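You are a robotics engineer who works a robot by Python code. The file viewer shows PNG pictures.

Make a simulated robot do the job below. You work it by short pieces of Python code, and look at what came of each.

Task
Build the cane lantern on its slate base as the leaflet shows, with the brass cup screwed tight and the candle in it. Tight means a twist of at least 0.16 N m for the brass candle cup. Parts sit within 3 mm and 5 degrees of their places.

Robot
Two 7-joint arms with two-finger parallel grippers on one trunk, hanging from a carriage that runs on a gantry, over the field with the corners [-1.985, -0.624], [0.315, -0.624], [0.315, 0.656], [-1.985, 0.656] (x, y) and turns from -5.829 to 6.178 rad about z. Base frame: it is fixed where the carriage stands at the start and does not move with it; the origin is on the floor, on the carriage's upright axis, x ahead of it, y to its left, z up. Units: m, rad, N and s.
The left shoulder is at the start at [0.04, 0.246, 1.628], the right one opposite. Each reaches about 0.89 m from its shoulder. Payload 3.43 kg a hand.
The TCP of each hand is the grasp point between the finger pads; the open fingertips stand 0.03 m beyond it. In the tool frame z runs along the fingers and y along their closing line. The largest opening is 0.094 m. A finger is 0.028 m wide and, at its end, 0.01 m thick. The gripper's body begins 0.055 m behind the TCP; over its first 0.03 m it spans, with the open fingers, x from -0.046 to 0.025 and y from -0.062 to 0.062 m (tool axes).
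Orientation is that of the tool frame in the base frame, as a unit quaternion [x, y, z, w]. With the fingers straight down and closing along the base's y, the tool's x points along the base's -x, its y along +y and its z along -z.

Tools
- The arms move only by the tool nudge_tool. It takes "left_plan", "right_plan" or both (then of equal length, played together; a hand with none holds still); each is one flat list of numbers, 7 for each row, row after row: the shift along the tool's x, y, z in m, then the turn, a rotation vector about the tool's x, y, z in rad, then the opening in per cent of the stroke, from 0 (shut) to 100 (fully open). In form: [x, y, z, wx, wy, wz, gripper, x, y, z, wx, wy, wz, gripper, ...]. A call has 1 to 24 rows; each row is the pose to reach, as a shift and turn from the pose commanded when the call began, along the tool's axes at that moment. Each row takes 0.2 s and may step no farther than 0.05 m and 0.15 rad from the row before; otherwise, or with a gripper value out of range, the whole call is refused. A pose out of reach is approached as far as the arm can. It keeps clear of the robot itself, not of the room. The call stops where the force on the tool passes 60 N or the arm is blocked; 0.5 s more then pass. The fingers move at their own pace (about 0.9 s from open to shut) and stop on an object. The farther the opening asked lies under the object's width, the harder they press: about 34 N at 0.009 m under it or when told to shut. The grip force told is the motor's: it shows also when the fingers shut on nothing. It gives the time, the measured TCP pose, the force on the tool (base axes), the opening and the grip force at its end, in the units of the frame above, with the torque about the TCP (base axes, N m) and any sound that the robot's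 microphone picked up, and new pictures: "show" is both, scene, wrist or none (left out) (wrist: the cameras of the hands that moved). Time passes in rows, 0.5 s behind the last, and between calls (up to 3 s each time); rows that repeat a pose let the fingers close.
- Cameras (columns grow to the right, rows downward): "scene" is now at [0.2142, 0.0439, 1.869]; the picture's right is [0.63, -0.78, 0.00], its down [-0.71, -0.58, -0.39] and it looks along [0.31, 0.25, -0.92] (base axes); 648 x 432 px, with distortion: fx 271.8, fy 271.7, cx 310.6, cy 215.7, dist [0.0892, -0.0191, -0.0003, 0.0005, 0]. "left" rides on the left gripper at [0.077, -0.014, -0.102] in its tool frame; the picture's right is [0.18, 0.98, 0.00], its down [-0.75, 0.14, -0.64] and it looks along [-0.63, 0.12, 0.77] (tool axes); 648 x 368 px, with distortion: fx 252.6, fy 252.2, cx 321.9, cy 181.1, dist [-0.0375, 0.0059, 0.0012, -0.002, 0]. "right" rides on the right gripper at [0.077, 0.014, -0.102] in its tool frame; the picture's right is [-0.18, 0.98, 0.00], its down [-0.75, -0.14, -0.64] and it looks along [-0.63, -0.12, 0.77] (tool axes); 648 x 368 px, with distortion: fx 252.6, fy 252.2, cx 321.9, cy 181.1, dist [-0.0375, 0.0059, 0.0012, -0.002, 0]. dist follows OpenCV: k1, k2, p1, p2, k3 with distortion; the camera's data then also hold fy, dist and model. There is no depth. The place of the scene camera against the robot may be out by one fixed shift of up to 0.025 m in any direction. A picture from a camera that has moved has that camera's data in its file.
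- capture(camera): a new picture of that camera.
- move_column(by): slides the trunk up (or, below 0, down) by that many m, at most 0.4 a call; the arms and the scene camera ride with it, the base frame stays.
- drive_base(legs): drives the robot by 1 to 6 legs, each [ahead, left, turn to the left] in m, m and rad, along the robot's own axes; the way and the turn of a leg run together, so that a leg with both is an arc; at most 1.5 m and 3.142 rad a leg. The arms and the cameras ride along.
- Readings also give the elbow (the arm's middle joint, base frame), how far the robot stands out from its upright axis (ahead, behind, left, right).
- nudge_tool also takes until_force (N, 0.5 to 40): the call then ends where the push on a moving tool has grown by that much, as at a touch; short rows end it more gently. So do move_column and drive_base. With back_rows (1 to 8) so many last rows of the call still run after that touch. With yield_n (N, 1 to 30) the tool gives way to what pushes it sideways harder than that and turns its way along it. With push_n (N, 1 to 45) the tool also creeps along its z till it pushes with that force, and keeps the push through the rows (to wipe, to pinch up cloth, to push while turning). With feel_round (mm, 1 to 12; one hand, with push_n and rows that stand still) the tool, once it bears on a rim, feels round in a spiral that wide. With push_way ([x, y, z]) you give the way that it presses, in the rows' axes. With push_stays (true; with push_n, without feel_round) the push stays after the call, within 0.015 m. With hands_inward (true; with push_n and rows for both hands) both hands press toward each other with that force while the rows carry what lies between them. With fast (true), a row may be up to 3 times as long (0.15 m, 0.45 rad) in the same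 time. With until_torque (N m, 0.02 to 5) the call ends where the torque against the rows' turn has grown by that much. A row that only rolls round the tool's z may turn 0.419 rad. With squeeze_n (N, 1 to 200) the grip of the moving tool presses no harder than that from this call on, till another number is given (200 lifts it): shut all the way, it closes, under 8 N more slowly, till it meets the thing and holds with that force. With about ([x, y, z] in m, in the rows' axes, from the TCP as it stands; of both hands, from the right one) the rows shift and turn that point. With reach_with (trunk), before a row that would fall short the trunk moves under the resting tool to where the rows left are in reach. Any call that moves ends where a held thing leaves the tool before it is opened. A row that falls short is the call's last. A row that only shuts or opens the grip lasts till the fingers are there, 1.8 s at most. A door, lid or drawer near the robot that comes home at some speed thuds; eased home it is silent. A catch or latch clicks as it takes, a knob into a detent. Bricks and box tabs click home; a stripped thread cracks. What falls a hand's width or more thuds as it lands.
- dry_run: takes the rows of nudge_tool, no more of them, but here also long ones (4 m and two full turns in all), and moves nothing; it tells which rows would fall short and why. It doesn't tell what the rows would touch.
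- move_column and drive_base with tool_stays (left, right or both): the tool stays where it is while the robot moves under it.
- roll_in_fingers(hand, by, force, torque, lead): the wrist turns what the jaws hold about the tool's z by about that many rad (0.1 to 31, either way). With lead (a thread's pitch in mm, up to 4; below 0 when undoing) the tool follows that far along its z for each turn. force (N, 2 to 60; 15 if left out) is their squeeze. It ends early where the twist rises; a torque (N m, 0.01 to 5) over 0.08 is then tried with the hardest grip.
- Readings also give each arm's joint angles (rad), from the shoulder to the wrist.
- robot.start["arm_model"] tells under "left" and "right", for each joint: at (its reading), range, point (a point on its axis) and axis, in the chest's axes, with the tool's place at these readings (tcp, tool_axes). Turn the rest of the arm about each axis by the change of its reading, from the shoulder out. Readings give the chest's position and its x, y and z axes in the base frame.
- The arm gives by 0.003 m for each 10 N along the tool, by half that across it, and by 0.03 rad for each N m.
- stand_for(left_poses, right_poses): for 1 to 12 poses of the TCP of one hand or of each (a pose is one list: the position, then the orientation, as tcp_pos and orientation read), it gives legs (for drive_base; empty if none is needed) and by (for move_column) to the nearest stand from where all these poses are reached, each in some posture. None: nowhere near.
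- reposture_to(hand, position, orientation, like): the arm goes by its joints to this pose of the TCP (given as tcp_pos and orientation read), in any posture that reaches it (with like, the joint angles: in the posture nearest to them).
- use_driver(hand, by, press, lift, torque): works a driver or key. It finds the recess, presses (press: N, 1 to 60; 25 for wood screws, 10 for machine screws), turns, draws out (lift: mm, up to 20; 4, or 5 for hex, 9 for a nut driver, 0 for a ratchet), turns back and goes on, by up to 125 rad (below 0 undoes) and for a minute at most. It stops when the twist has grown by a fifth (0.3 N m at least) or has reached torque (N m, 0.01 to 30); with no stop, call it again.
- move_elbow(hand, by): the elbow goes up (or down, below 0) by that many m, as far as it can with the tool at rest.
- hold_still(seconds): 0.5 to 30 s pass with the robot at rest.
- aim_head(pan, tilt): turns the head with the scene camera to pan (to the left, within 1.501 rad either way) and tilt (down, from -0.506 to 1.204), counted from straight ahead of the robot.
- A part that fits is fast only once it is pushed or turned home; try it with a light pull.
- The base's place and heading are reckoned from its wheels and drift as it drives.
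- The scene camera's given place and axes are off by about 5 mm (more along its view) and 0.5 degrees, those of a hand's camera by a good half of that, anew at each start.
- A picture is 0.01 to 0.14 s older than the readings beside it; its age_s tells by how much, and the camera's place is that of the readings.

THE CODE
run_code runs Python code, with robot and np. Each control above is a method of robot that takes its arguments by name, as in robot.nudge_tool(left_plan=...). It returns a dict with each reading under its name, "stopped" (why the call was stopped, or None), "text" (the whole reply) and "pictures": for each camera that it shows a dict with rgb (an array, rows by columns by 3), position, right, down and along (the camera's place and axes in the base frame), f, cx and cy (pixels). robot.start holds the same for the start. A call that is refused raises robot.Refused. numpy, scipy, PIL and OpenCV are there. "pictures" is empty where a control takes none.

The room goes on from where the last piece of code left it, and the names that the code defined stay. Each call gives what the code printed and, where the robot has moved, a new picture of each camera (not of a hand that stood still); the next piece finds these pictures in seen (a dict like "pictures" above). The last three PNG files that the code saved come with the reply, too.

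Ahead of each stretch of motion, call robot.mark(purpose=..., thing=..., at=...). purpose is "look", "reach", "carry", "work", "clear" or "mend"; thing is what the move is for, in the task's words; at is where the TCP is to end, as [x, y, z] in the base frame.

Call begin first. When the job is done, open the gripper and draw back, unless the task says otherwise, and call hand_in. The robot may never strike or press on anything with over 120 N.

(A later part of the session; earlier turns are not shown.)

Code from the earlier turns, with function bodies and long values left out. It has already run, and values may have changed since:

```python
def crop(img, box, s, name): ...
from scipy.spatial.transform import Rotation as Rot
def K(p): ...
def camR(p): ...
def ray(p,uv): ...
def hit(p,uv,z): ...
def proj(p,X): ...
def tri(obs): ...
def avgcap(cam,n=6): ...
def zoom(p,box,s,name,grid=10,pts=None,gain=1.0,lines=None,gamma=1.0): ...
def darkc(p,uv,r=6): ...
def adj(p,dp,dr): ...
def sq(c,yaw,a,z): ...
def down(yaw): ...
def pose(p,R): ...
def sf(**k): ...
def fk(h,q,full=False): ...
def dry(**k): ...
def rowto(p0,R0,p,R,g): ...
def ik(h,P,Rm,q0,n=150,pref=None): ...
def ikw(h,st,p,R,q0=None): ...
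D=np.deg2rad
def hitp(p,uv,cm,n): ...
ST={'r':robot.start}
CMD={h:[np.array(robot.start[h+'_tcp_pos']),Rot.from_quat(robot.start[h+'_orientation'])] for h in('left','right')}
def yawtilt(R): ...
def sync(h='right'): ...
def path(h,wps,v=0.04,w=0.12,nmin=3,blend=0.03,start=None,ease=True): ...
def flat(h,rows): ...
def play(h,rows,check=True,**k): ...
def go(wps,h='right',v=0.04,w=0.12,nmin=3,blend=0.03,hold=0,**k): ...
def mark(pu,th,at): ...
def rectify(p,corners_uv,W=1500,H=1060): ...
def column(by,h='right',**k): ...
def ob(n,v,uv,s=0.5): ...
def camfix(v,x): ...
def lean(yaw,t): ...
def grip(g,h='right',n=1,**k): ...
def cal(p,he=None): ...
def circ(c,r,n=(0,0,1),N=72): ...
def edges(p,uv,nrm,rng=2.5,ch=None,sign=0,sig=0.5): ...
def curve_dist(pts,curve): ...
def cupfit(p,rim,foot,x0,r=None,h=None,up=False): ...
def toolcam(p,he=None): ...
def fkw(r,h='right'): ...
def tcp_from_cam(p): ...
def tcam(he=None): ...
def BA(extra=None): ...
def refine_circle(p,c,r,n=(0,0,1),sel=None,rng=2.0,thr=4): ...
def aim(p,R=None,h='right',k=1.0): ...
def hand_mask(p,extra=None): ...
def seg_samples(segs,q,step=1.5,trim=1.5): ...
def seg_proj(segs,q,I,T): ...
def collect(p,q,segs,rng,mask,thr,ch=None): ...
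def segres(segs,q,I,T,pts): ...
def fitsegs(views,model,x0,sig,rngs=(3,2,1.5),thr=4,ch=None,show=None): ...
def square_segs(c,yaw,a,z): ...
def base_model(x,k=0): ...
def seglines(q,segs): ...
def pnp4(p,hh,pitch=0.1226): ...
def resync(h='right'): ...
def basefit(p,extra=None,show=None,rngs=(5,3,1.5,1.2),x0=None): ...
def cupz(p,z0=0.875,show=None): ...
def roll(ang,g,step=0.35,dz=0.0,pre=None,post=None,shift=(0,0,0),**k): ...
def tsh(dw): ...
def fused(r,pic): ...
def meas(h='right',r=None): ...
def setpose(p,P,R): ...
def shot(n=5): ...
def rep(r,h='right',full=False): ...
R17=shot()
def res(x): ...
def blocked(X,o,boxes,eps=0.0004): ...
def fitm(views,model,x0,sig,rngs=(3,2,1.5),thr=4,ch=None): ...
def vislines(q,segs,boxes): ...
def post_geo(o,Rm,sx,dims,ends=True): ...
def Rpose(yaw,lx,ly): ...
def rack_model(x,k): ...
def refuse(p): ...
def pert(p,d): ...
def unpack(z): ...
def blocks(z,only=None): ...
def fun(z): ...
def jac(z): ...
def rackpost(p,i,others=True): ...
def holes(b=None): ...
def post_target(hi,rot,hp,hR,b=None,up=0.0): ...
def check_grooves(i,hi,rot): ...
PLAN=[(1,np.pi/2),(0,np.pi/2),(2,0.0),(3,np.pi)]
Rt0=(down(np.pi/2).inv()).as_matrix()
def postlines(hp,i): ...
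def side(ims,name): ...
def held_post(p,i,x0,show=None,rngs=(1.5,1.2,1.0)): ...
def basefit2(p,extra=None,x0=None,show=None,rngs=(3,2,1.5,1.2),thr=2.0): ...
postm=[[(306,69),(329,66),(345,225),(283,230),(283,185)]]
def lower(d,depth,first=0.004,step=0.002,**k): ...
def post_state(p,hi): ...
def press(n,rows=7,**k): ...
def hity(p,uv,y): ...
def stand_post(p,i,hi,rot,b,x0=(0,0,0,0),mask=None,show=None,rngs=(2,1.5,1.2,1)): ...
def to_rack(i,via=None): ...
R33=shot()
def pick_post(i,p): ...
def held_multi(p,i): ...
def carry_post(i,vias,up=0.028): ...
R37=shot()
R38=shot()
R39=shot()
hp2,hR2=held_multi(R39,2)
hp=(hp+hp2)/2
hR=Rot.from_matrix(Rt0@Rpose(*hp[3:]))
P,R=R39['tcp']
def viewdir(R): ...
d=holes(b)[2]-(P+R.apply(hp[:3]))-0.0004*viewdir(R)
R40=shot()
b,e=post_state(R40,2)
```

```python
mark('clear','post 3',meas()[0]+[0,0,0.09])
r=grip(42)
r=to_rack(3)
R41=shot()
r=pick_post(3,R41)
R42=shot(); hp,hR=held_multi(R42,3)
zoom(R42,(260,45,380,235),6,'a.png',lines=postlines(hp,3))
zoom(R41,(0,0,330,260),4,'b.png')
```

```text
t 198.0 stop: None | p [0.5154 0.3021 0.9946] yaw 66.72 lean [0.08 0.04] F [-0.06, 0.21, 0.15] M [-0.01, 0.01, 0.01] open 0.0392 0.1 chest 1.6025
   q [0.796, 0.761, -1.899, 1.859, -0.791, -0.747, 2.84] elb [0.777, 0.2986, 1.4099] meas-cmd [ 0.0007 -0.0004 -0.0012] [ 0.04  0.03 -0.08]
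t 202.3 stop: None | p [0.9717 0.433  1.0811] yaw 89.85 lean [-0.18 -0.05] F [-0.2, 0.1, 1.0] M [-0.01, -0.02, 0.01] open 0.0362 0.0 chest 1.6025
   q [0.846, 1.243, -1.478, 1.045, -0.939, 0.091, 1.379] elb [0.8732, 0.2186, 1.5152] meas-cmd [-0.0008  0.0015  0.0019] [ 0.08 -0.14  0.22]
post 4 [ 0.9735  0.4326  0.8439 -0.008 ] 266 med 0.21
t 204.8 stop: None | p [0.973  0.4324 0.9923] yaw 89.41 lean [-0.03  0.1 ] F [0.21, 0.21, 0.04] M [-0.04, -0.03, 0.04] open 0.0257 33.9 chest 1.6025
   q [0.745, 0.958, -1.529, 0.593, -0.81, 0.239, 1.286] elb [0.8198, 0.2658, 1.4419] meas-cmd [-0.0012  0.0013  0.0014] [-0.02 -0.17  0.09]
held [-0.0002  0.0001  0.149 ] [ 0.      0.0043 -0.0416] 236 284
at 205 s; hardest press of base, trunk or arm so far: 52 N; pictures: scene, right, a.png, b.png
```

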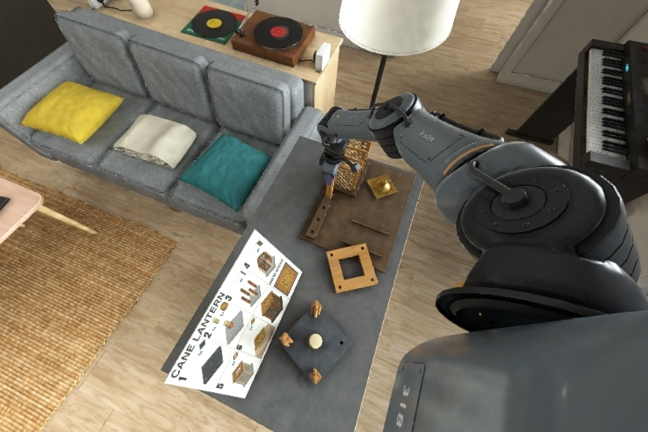

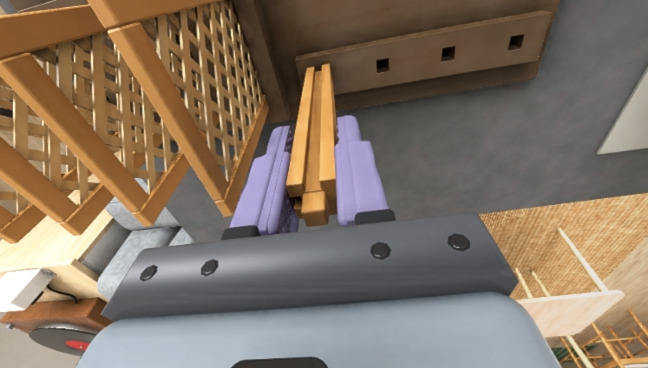

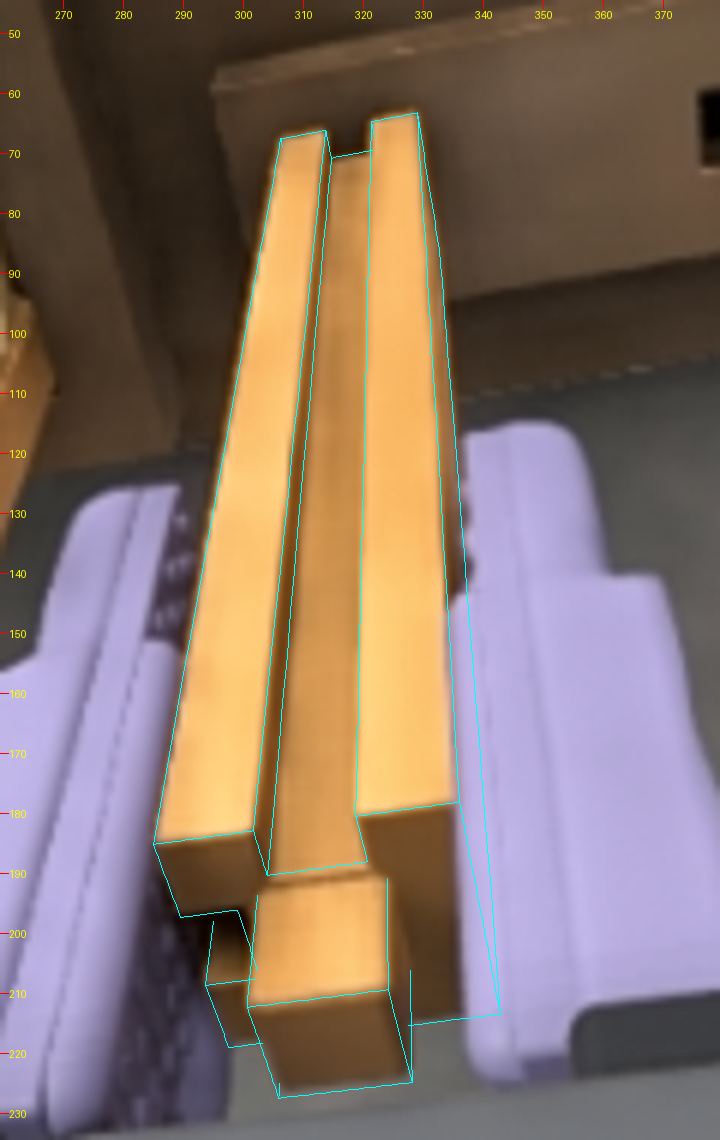

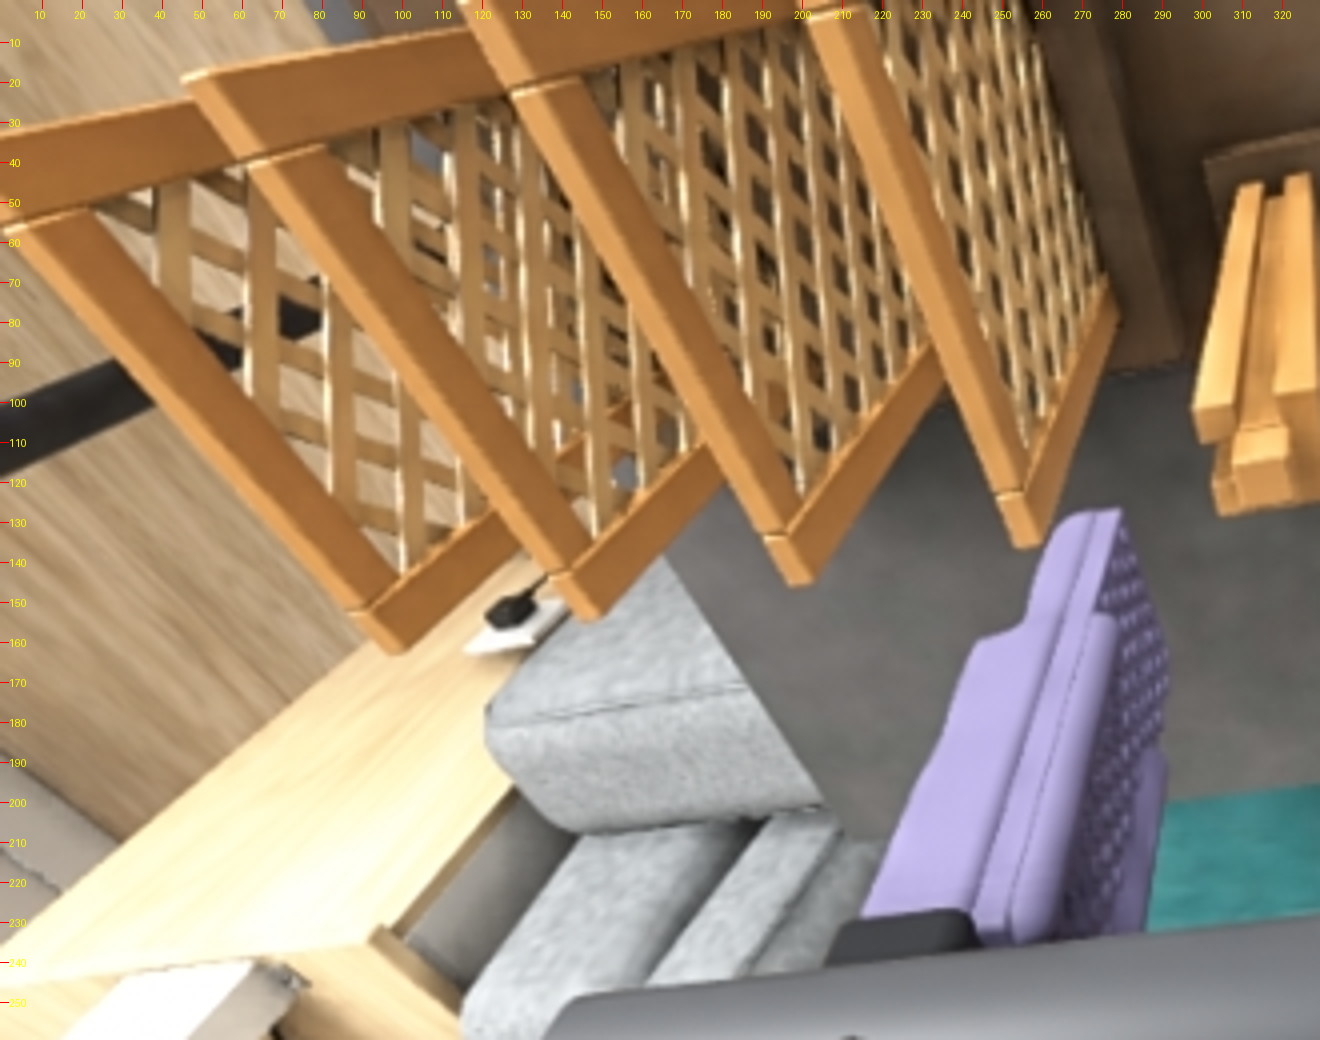

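```python
def carry_post(i,vias,up=0.028,w=0.135):
    hi,rot=PLAN[i]; pt,Rt=post_target(hi,rot,hp,hR,up=up); pc,Rc=CMD['right']; pe,Re=aim(pt,Rt)
    mark('carry','post %d'%(i+1),pt-[0,0,up])
    pts=[pc+[0,0,0.06]]+[np.array(v,float) for v in vias]+[pe]; L=np.r_[0,np.cumsum(np.linalg.norm(np.diff(pts,axis=0),axis=1))]
    rv=(Re*Rc.inv()).as_rotvec(); print(np.degrees(rv))
    wps=[(p,Rot.from_rotvec(rv*l/L[-1])*Rc,0) for p,l in zip(pts,L)]
    return go(wps,v=0.04,blend=0.015,w=w)
r=carry_post(3,[[0.88,0.36,1.06],[0.56,0.20,1.045]],w=0.144)
R43=shot(); hp2,hR2=held_multi(R43,3); hp=(hp+hp2)/2; hR=Rot.from_matrix(Rt0@Rpose(*hp[3:]))
b=basefit2(R43,postm,show='a.png'); P,R=R43['tcp']; d=holes(b)[3]-(P+R.apply(hp[:3])); print(d,np.degrees((R*hR).as_euler('zyx')))
zoom(R43,(270,40,370,130),10,'b.png',gamma=.6,lines=postlines(hp,3)+seglines(cal(R43),base_model(b)))
```

```text
[ -0.0242   0.0882 157.3876]
t 209.8 stop: None | p [0.4687 0.1886 1.0221] yaw -113.14 lean [-0.34 -0.28] F [-0.3, 0.1, 0.4] M [0.0, -0.01, -0.02] open 0.0257 34.3 chest 1.6028
   q [0.567, 0.717, -1.859, 2.047, -0.853, -1.079, -0.164] elb [0.7626, 0.2562, 1.3664] meas-cmd [ 0.0012 -0.0005  0.0003] [ 0.32 -0.18  0.15]
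held [0.0009 0.0004 0.1509] [0.     0.2618 0.7105] 216 259
base [ 0.4345  0.2721  0.8453 -0.409 ] n 78 med 0.26 [0.0002 0.0001 0.0005]
[-0.0034  0.0015 -0.0268] [156.8605  -0.5929   0.5329]
at 210 s; hardest press of base, trunk or arm so far: 52 N; pictures: scene, right, a.png, b.png
```

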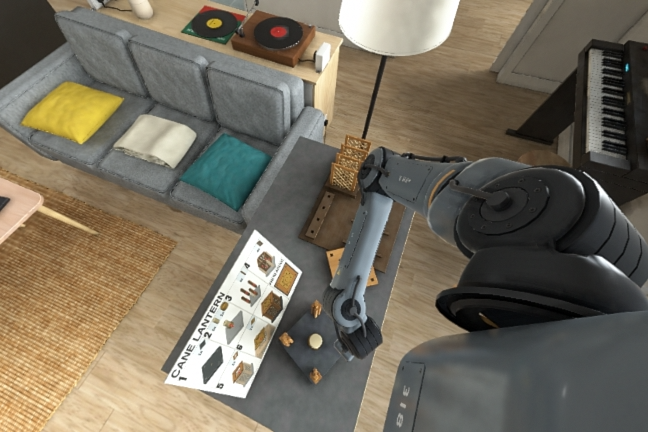

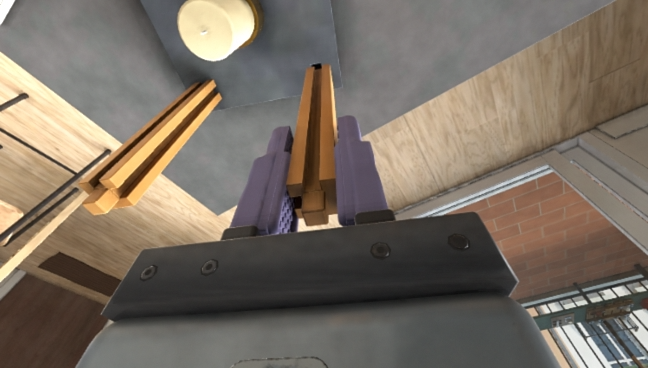

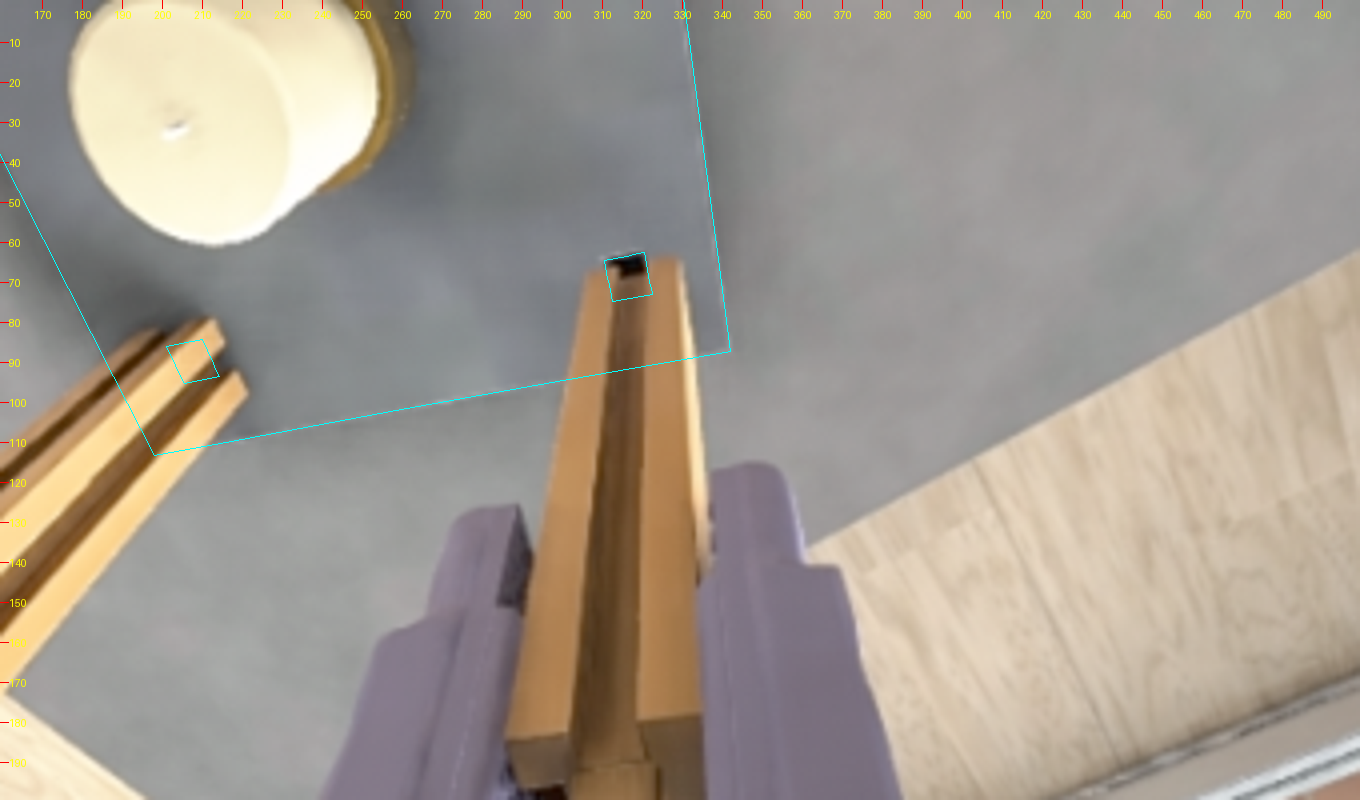

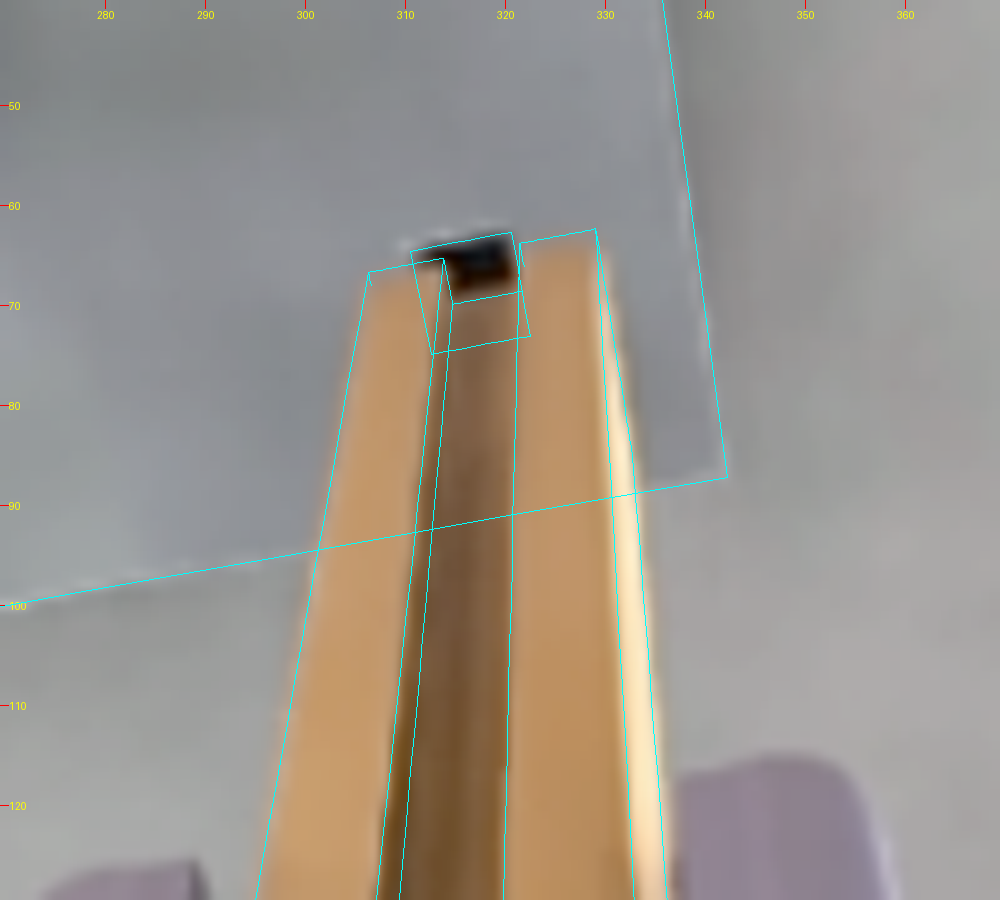

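```python
hp=np.array([-0.0002,0.0002,0.149,0,0,0]); hR=Rot.from_matrix(Rt0)
d=holes(b)[3]-(P+R.apply(hp[:3]))-0.0002*viewdir(R); print(d)
r=lower(d,0.032,first=0.006,until_force=8)
R44=shot(); b,e=post_state(R44,3)
```

```text
[-0.0031  0.0022 -0.0277]
t 213.2 stop: stopped in row 15 (right hand): the force on the tool changed by as much as was asked; the commanded pose now lies on the row's line, as far along as the tool got | p [0.4656 0.1912 0.9971] yaw -113.25 lean [-0.31 -0.29] F [0.2, 0.6, 0.6] M [0.01, 0.03, 0.01] open 0.0257 34.0 chest 1.6029
   q [0.585, 0.681, -1.918, 1.962, -0.73, -1.04, -0.243] elb [0.7537, 0.2625, 1.3598] meas-cmd [ 0.0012 -0.0001  0.0073] [ 0.33 -0.15  0.04]
base [ 0.4345  0.2717  0.8456 -0.4068] n 72 med 0.19 [0.0002 0.0001 0.0004]
hole-foot [ 0.0002 -0.0009 -0.0025]
at 213 s; hardest press of base, trunk or arm so far: 52 N; pictures: scene, right
```

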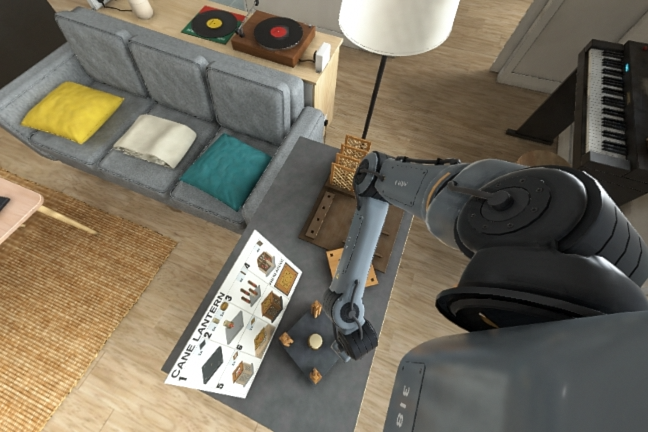

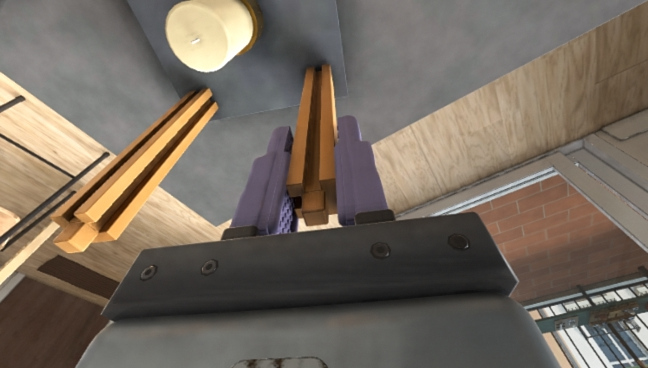

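```python
def panel_geo(o,Rm,dims):
    # local: x = normal, y = width, z = up; origin at the middle of the top edge
    W,H,T,st=dims; t=T/2; w=W/2; Tf=lambda a,b,c:o+Rm@np.array([a,b,c]); S=[]
    for sx in(-t,t):
        S+=[(Tf(sx,-w,0),Tf(sx,w,0)),(Tf(sx,-w,-H),Tf(sx,w,-H))]
        for sy in(-w,w): S+=[(Tf(sx,sy,0),Tf(sx,sy,-H))]
    for sy in(-w,w):
        S+=[(Tf(-t,sy,0),Tf(t,sy,0)),(Tf(-t,sy,-H),Tf(t,sy,-H))]
    return S,[(Rm,Tf(0,0,-H/2),np.array([t,w,H/2]))]
RACKB=(np.eye(3),np.array([1.11,0.395,0.835]),np.array([0.095,0.064,0.0135]))
q=cal(R41); q2=cal(R42); q3=cal(R33)
print(tri([(q,(256.5,136.3)),(q2,(225,213)),(q3,(136,162))]))
print(tri([(q,(199.5,145.5)),(q2,(145.5,225)),(q3,(84,167))]))
print(tri([(q,(47,18.3)),(cal(R17),(648,262))]))
print('p4 top near corner',tri([(cal(R17),(590.5,309.5)),(q3,(0,0))])[0]*0, hity(cal(R17),(590.5,309.5),0.344))
for uv in((585,51),(546.5,108),(517.5,152.5),(493,188)): print(hit(cal(R17),uv,0.8485))
zoom(R42,(0,0,300,260),4.4,'a.png'); zoom(R33,(0,0,220,200),5.5,'b.png')
```

```text
(array([1.0321, 0.4542, 0.9916]), [array([-1.2,  0.5]), array([1.9, 1.3]), array([-0.1, -1.4])])
(array([1.0804, 0.4492, 0.9972]), [array([-0.7, -1.2]), array([0.4, 0.6]), array([0.6, 0.7])])
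(array([1.1311, 0.3428, 0.9939]), [array([ 4.9, -0.5]), array([-0.3,  3.9])])
p4 top near corner [0. 0. 0.] [1.1862 0.344  0.9982]
[1.0346 0.3471 0.8485]
[1.0868 0.3462 0.8485]
[1.1393 0.3468 0.8485]
[1.1921 0.3461 0.8485]
at 213 s; hardest press of base, trunk or arm so far: 52 N; pictures: a.png, b.png
```

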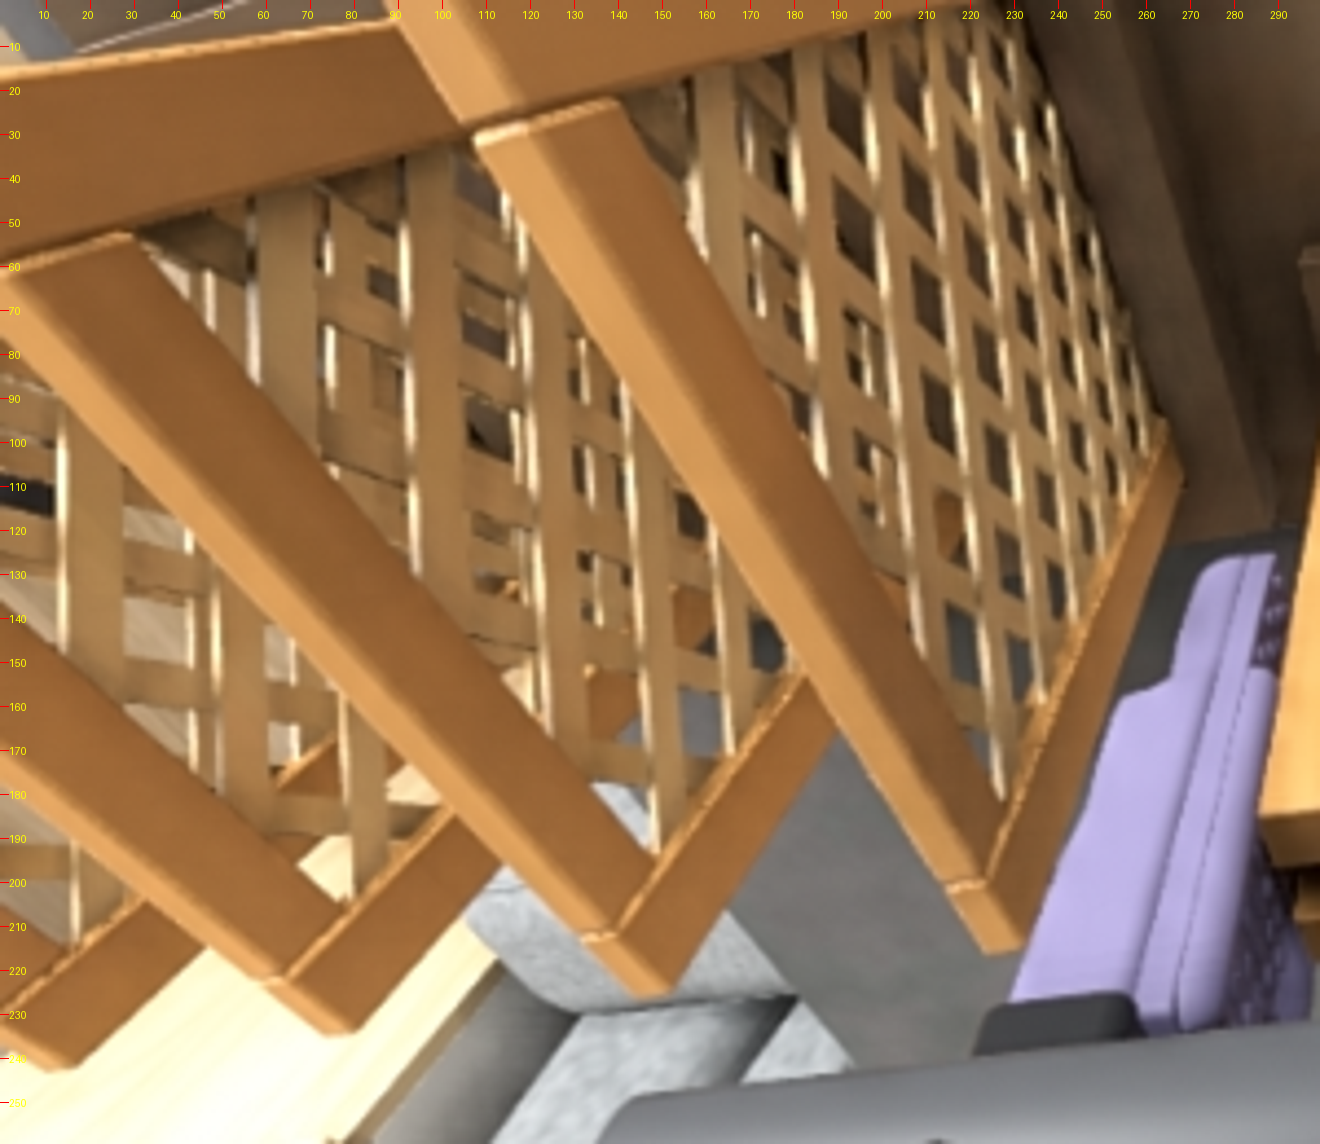

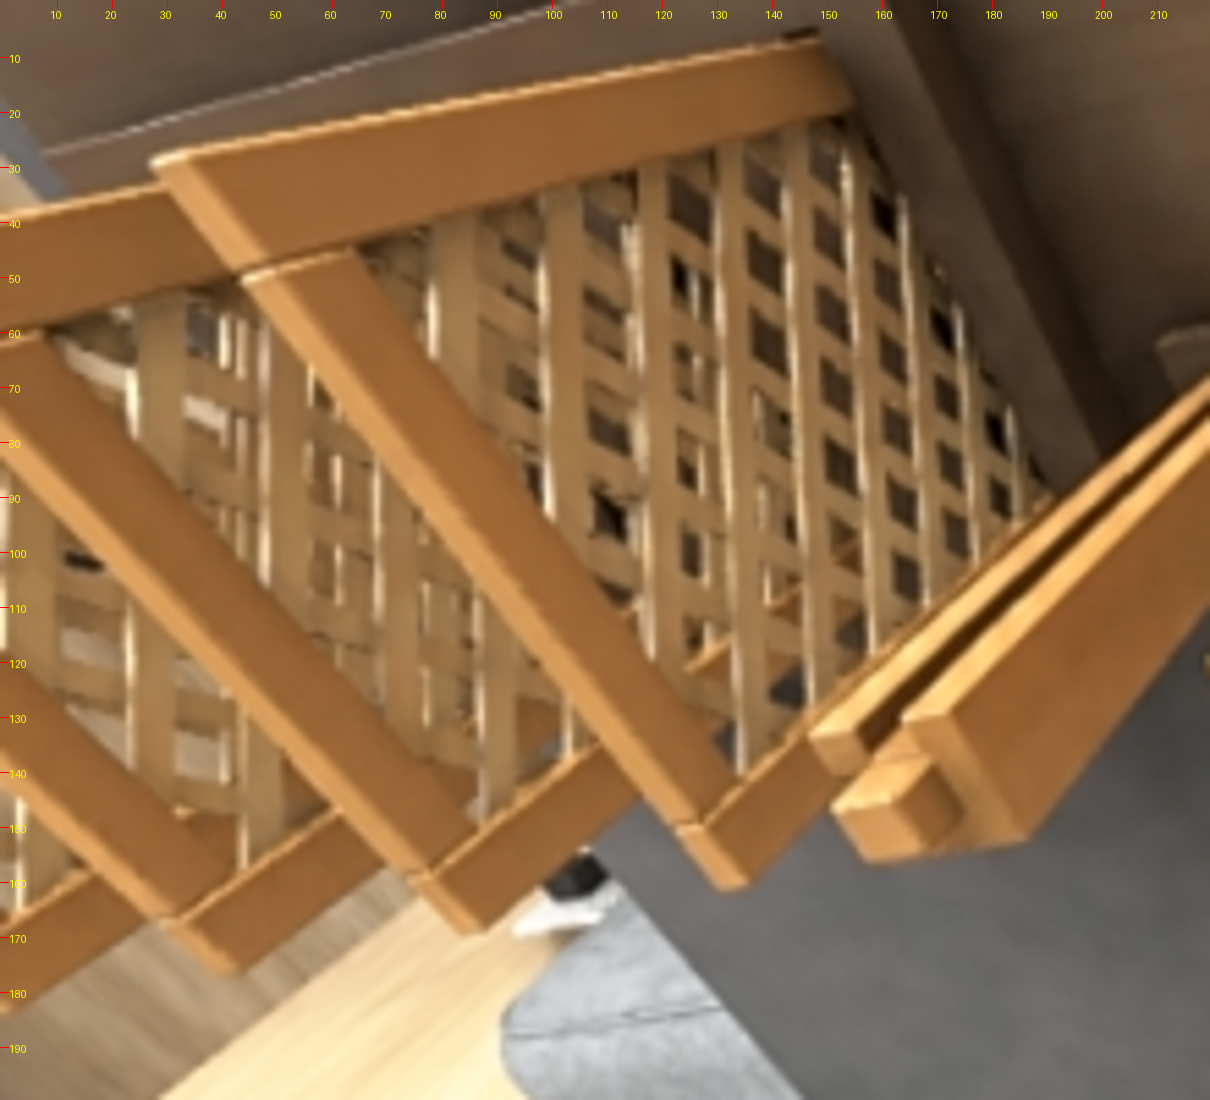

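```python
for n,o_ in (('far1',[(q,(256.3,136.3)),(q2,(227.3,215.5)),(q3,(133,161.3))]),('far2',[(q,(199.5,145.5)),(q2,(148,226)),(q3,(85,169.5))]),('far3',[(q,(147.5,154.3)),(q2,(75,234.5)),(q3,(42,176.5))]),('joint1',[(q2,(113,30.5)),(q3,(47,50))])): print(n,tri(o_))
def prack(x,k):
    S=[];B=[RACKB]; dv=x[20+3*k:23+3*k]
    for i in range(4):
        s_,b_=panel_geo(np.array([x[i],x[4+i],x[12]])+dv,Rpose(x[13],x[8+i],0),[x[14],0.168,x[15],0.012]); S+=s_;B+=b_
    return S,B
vs=[(p,cal(p),hand_mask(p)) for p in (R41,R42,R33,R17,R38)]
x0=np.r_[1.028,1.080,1.133,1.186,[0.3975]*4,[-0.045]*4,0.998,-0.008,0.104,0.005,0,0,0,0,np.zeros(15)]
sg=np.r_[[.003]*4,[.003]*4,[.02]*4,.003,.005,.003,.001,[1e-6]*4,[.0006]*15]
xp,inf=fitm(vs,prack,x0,sg,rngs=(4,3,2,1.5,1.2),thr=8); print(xp[:16],np.degrees(xp[8:12]),xp[20:],inf['n'],inf['med'],inf['sd'][:16])
zoom(R41,(0,0,330,260),4,'a.png',lines=vislines(cal(R41),*prack(xp,0)))
zoom(R17,(440,0,648,330),4,'b.png',lines=vislines(cal(R17),*prack(xp,3)))
```

```text
far1 (array([1.0291, 0.4513, 0.9965]), [array([-0.2, -0. ]), array([-0.4,  1.1]), array([ 0.5, -0.6])])
far2 (array([1.0807, 0.4507, 0.9969]), [array([-0.1,  0.1]), array([-0.8,  1. ]), array([ 0.7, -0.7])])
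far3 (array([1.133 , 0.4503, 0.9963]), [array([-0.7, -0.1]), array([1.6, 0.7]), array([-0.3, -0.5])])
joint1 (array([1.025 , 0.3563, 1.    ]), [array([0.9, 1.5]), array([-0.6, -0.7])])
[ 1.0277  1.0792  1.1309  1.1827  0.3969  0.3966  0.3964  0.3961 -0.0285 -0.0301 -0.0339 -0.0356  0.9979 -0.0056  0.1075  0.0053] [-1.6309 -1.7238 -1.943  -2.0423] [ 0.0003  0.0005 -0.0003 -0.0004 -0.0008 -0.0005 -0.0005 -0.0002  0.0007  0.002   0.0014  0.0006 -0.0004 -0.0006 -0.0002] 1360 0.2146309931191705 [0.0006 0.0008 0.001  0.0012 0.0005 0.0005 0.0005 0.0005 0.0008 0.001  0.0009 0.0013 0.0007 0.0005 0.0005 0.    ]
at 213 s; hardest press of base, trunk or arm so far: 52 N; pictures: a.png, b.png
```

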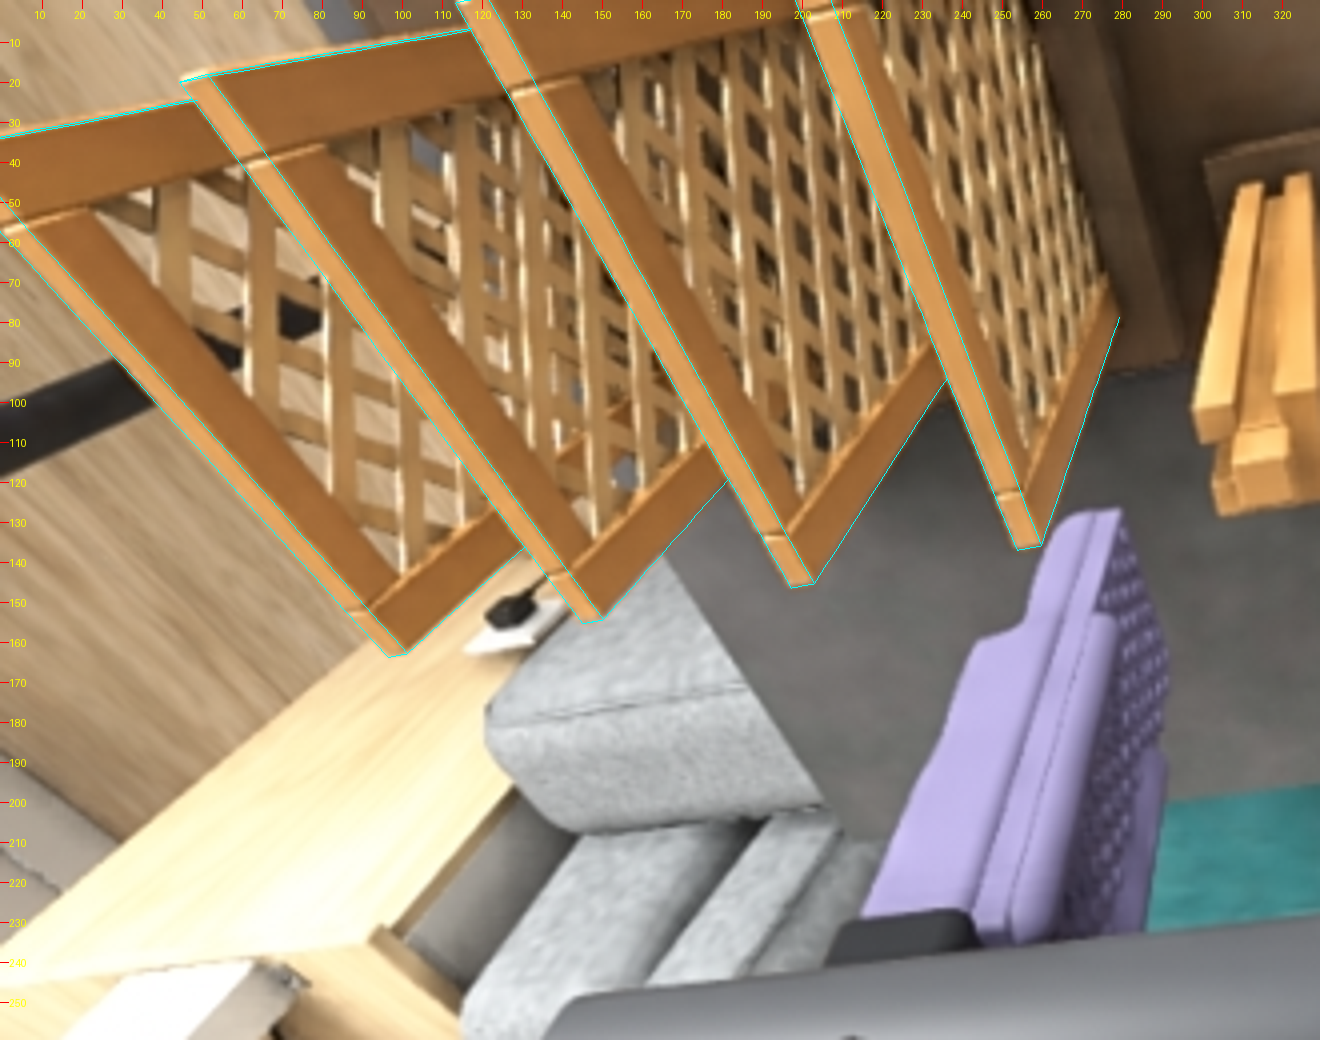

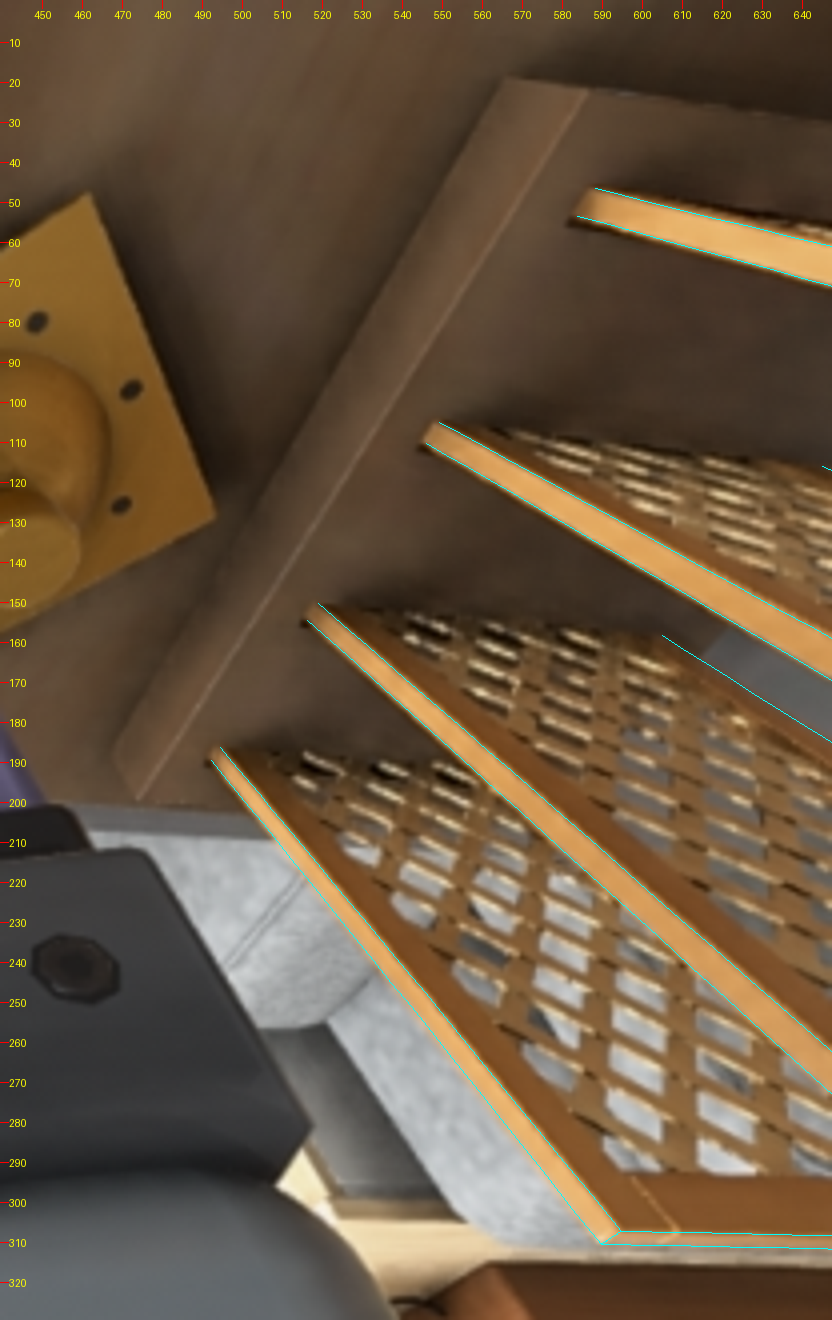

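```python
PAN=xp.copy(); PD_=np.array([0.1075,0.169,0.0053,0.012])
H=holes(); SIDES={'W':(0,1),'N':(1,2),'E':(2,3),'S':(3,0)}
pc,Rc=CMD['right']; dzc=1.6275-ST['r']['chest position'][2]
for nm,(a,b_) in SIDES.items():
    c_=(H[a]+H[b_])/2
    for yaw in ((67,247) if nm in 'WE' else (157,337)):
        out=[]
        for z in (1.165,1.18,1.195):
            Rt=down(D(yaw)); tgt=np.r_[c_[:2],z-dzc]
            rows=rowto(pc,Rc,pc+[0,0,.09],Rc,20)+rowto(pc,Rc,[0.8,0.35,1.12],down(D(130)),20)+rowto(pc,Rc,[0.6,0.3,tgt[2]],down(D((130+yaw)/2)),20)+rowto(pc,Rc,tgt,Rt,20)
            t=dry(right_plan=[float(a_) for a_ in rows]); out.append('ok' if t=='every row is in reach' else t[28:150])
        print(nm,yaw,out)
```

```text
W 67 ['ok', ' row 4 (row 4: joint 5, 7 at its end (1 is at the shoulder); short by 0.142 m and 0.349 rad; another posture of the arm re', ' row 4 (row 4: joint 5, 7 at its end (1 is at the shoulder); short by 0.151 m and 0.367 rad; another posture of the arm re']
W 247 ['ok', 'ok', 'ok']
N 157 ['ok', 'ok', 'ok']
N 337 ['ok', 'ok', 'ok']
E 67 ['ok', ' row 4 (row 4: joint 5, 7 at its end (1 is at the shoulder); short by 0.06 m and 0.262 rad; another posture of the arm rea', ' row 4 (row 4: joint 5, 7 at its end (1 is at the shoulder); short by 0.067 m and 0.297 rad; another posture of the arm re']
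E 247 ['ok', 'ok', 'ok']
S 157 ['ok', 'ok', 'ok']
S 337 ['ok', 'ok', 'ok']
at 213 s; hardest press of base, trunk or arm so far: 52 N; pictures: scene
```

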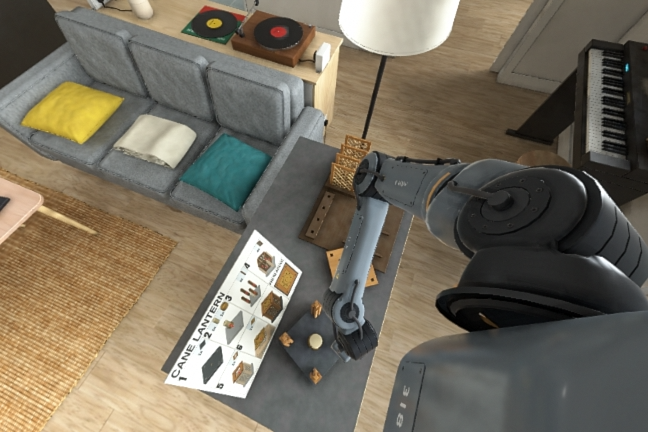

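```python
def panel_pre(i,z): return np.array([PAN[i]+0.005,PAN[4+i],z]),down(1.5*np.pi+PAN[13])
mark('clear','post 4',meas()[0]+[0,0,0.09])
r=grip(42)
pc,Rc=CMD['right']; pe,Re=aim(*panel_pre(0,1.105))
mark('reach','panel 1',panel_pre(0,0.978)[0])
r=go([(pc+[0,0,0.095],Rc,42),(pe,Re,32)],v=0.04,blend=0.02)
S8=avgcap('scene',6)
def column(by,h='right',**k):
    r=robot.move_column(by=float(by),**k)
    for hh in CMD:
        if k.get('tool_stays') not in (hh,'both'): CMD[hh][0]=CMD[hh][0]+[0,0,by]
    rep(r,h); return r
r=column(-0.048)
R45=shot()
zoom(S8,(270,285,370,395),10,'a.png')
```

```text
t 214.0 stop: None | p [0.4657 0.191  0.9971] yaw -113.26 lean [-0.32 -0.28] F [0.01, 0.0, 0.13] M [0.0, 0.01, -0.04] open 0.0395 0.2 chest 1.603
   q [0.585, 0.681, -1.92, 1.962, -0.728, -1.04, -0.243] elb [0.7537, 0.2625, 1.3598] meas-cmd [ 0.0001 -0.0002 -0.    ] [-0. -0. -0.]
t 218.5 stop: None | p [1.0314 0.3988 1.1036] yaw -89.99 lean [0.   0.45] F [0.1, 0.0, 0.1] M [-0.01, -0.01, -0.01] open 0.0304 0.1 chest 1.6031
   q [1.028, 1.295, -1.773, 0.948, -0.883, 0.271, -1.82] elb [0.8822, 0.2172, 1.5382] meas-cmd [-0.0012  0.0017 -0.0014] [-0.45 -0.    0.32]
t 219.7 stop: None | p [1.031  0.3986 1.0569] yaw -89.97 lean [-0.1   0.35] F [0.2, -0.2, -0.9] M [-0.01, 0.02, 0.04] open 0.0304 0.0 chest 1.5559
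   q [1.028, 1.295, -1.772, 0.949, -0.881, 0.269, -1.819] elb [0.8842, 0.2148, 1.486] meas-cmd [-0.0016  0.0015 -0.0001] [-0.35 -0.1   0.34]
at 220 s; hardest press of base, trunk or arm so far: 52 N; pictures: scene, right, left, a.png
```

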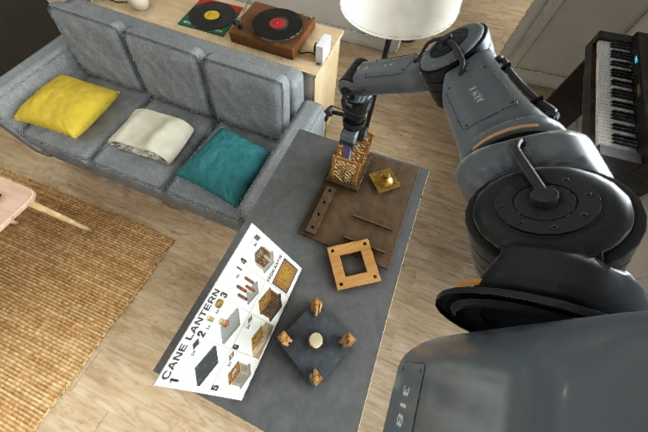

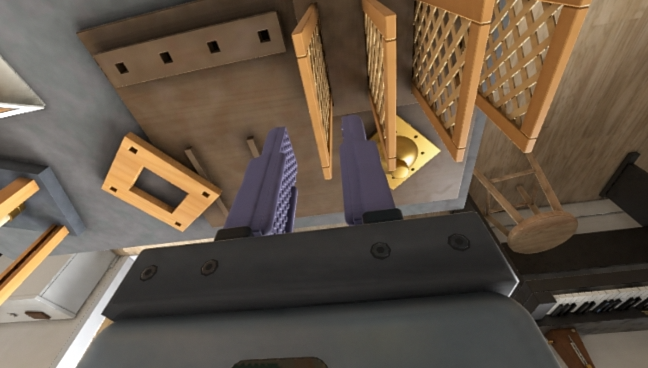

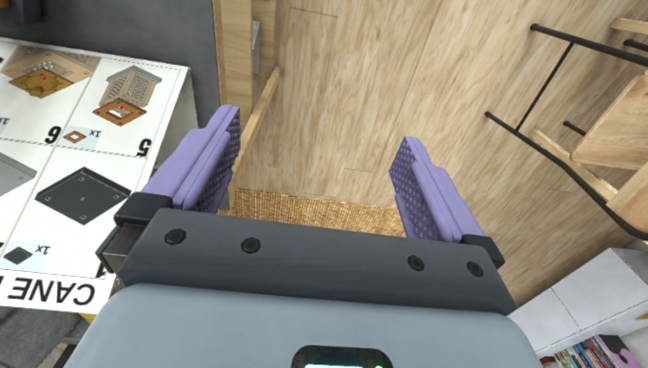

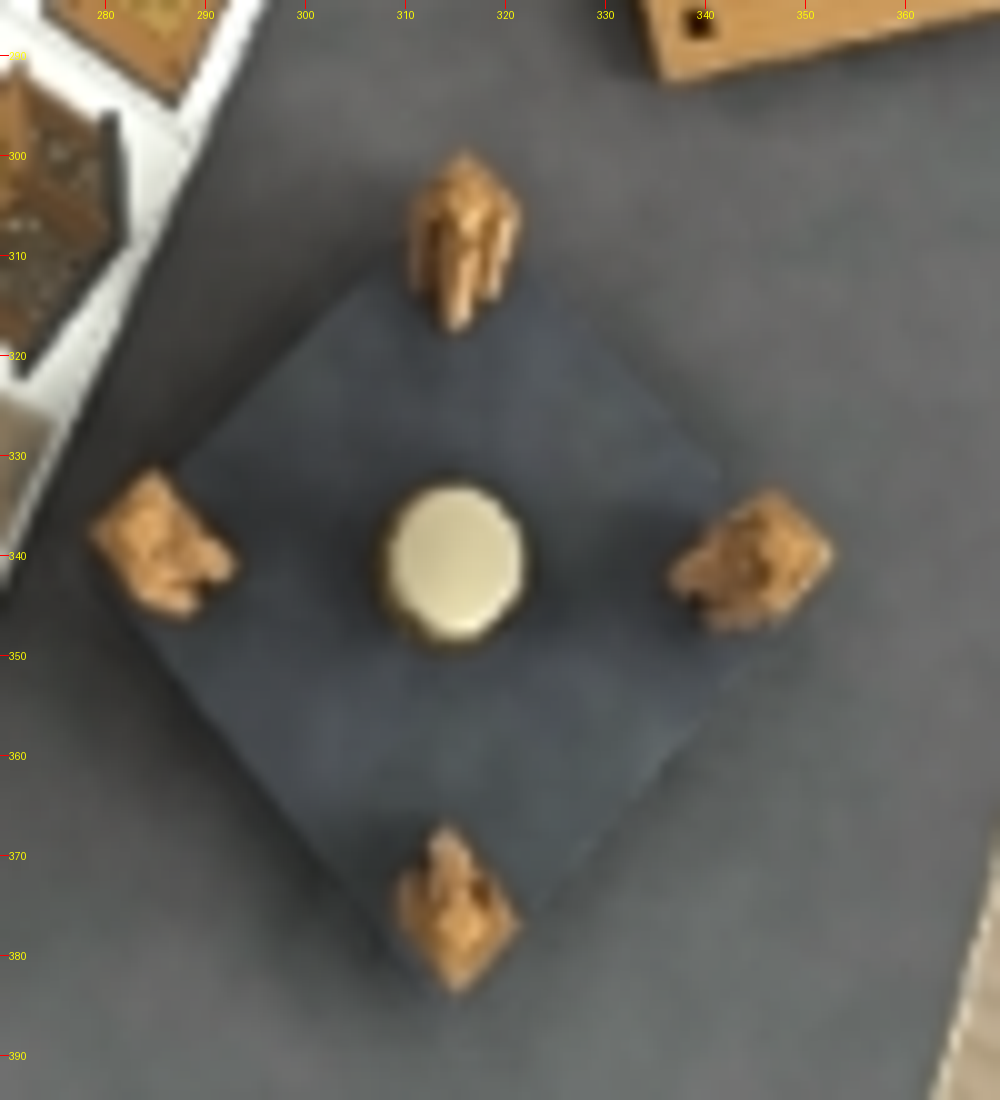

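```python
def rackpanel(p,i,show=None):
    def model(x,k):
        S=[];B=[RACKB]
        for j in range(i,min(4,i+2)):
            s_,b_=panel_geo(np.array([PAN[j]+(x[0] if j==i else x[4]),PAN[4+j]+x[1],PAN[12]+x[2]]),Rpose(PAN[13]+x[5],x[3] if j==i else PAN[8+j],0),PD_); S+=s_;B+=b_
        return S,B
    x,inf=fitm([(p,cal(p),hand_mask(p))],model,[0,0,0,PAN[8+i],0,0],[.002,.002,.0008,.005,.002,.004],rngs=(3.5,2.5,1.5,1.2),thr=8)
    print('panel',i+1,x,inf['n'],'med %.2f'%inf['med'])
    if show: zoom(p,(260,0,440,200),6,show,lines=vislines(cal(p),*model(x,0)),gamma=.8)
    top=np.array([PAN[i]+x[0],PAN[4+i]+x[1],PAN[12]+x[2]]); return top,PAN[13]+x[5],x[3]
def pick_panel(i,p,depth=0.022,dy=0.0):
    top,yw,ln=rackpanel(p,i,'b.png'); pg=top+[-ln*0.16,dy,-depth]; Rg=down(1.5*np.pi+yw)
    pc,Rc=aim(pg,Rg); mark('reach','panel %d'%(i+1),pg)
    rows=path('right',[(pc+[-0.001,0,0.055],Rc,32),(pc,Rc,32)],v=0.022,blend=0.008)+[(pc,Rc,32),(pc,Rc,0)]
    return play('right',rows,squeeze_n=25)
r=pick_panel(0,R45)
R46=shot(); zoom(R46,(260,0,400,240),5,'a.png',gamma=.8)
```

```text
panel 1 [ 0.0012  0.0013  0.0009 -0.0127  0.0016 -0.0002] 264 med 0.26
t 222.5 stop: None | p [1.0328 0.3983 0.9753] yaw -90.48 lean [-0.06 -0.08] F [0.32, -0.04, -0.26] M [0.04, -0.13, 0.08] open 0.0096 22.5 chest 1.5558
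   q [0.831, 1.052, -1.805, 0.6, -0.696, 0.436, -1.777] elb [0.843, 0.2534, 1.4199] meas-cmd [ 0.0003  0.0017 -0.0016] [-0.27 -0.16  0.19]
at 223 s; hardest press of base, trunk or arm so far: 52 N; pictures: scene, right, b.png, a.png
```

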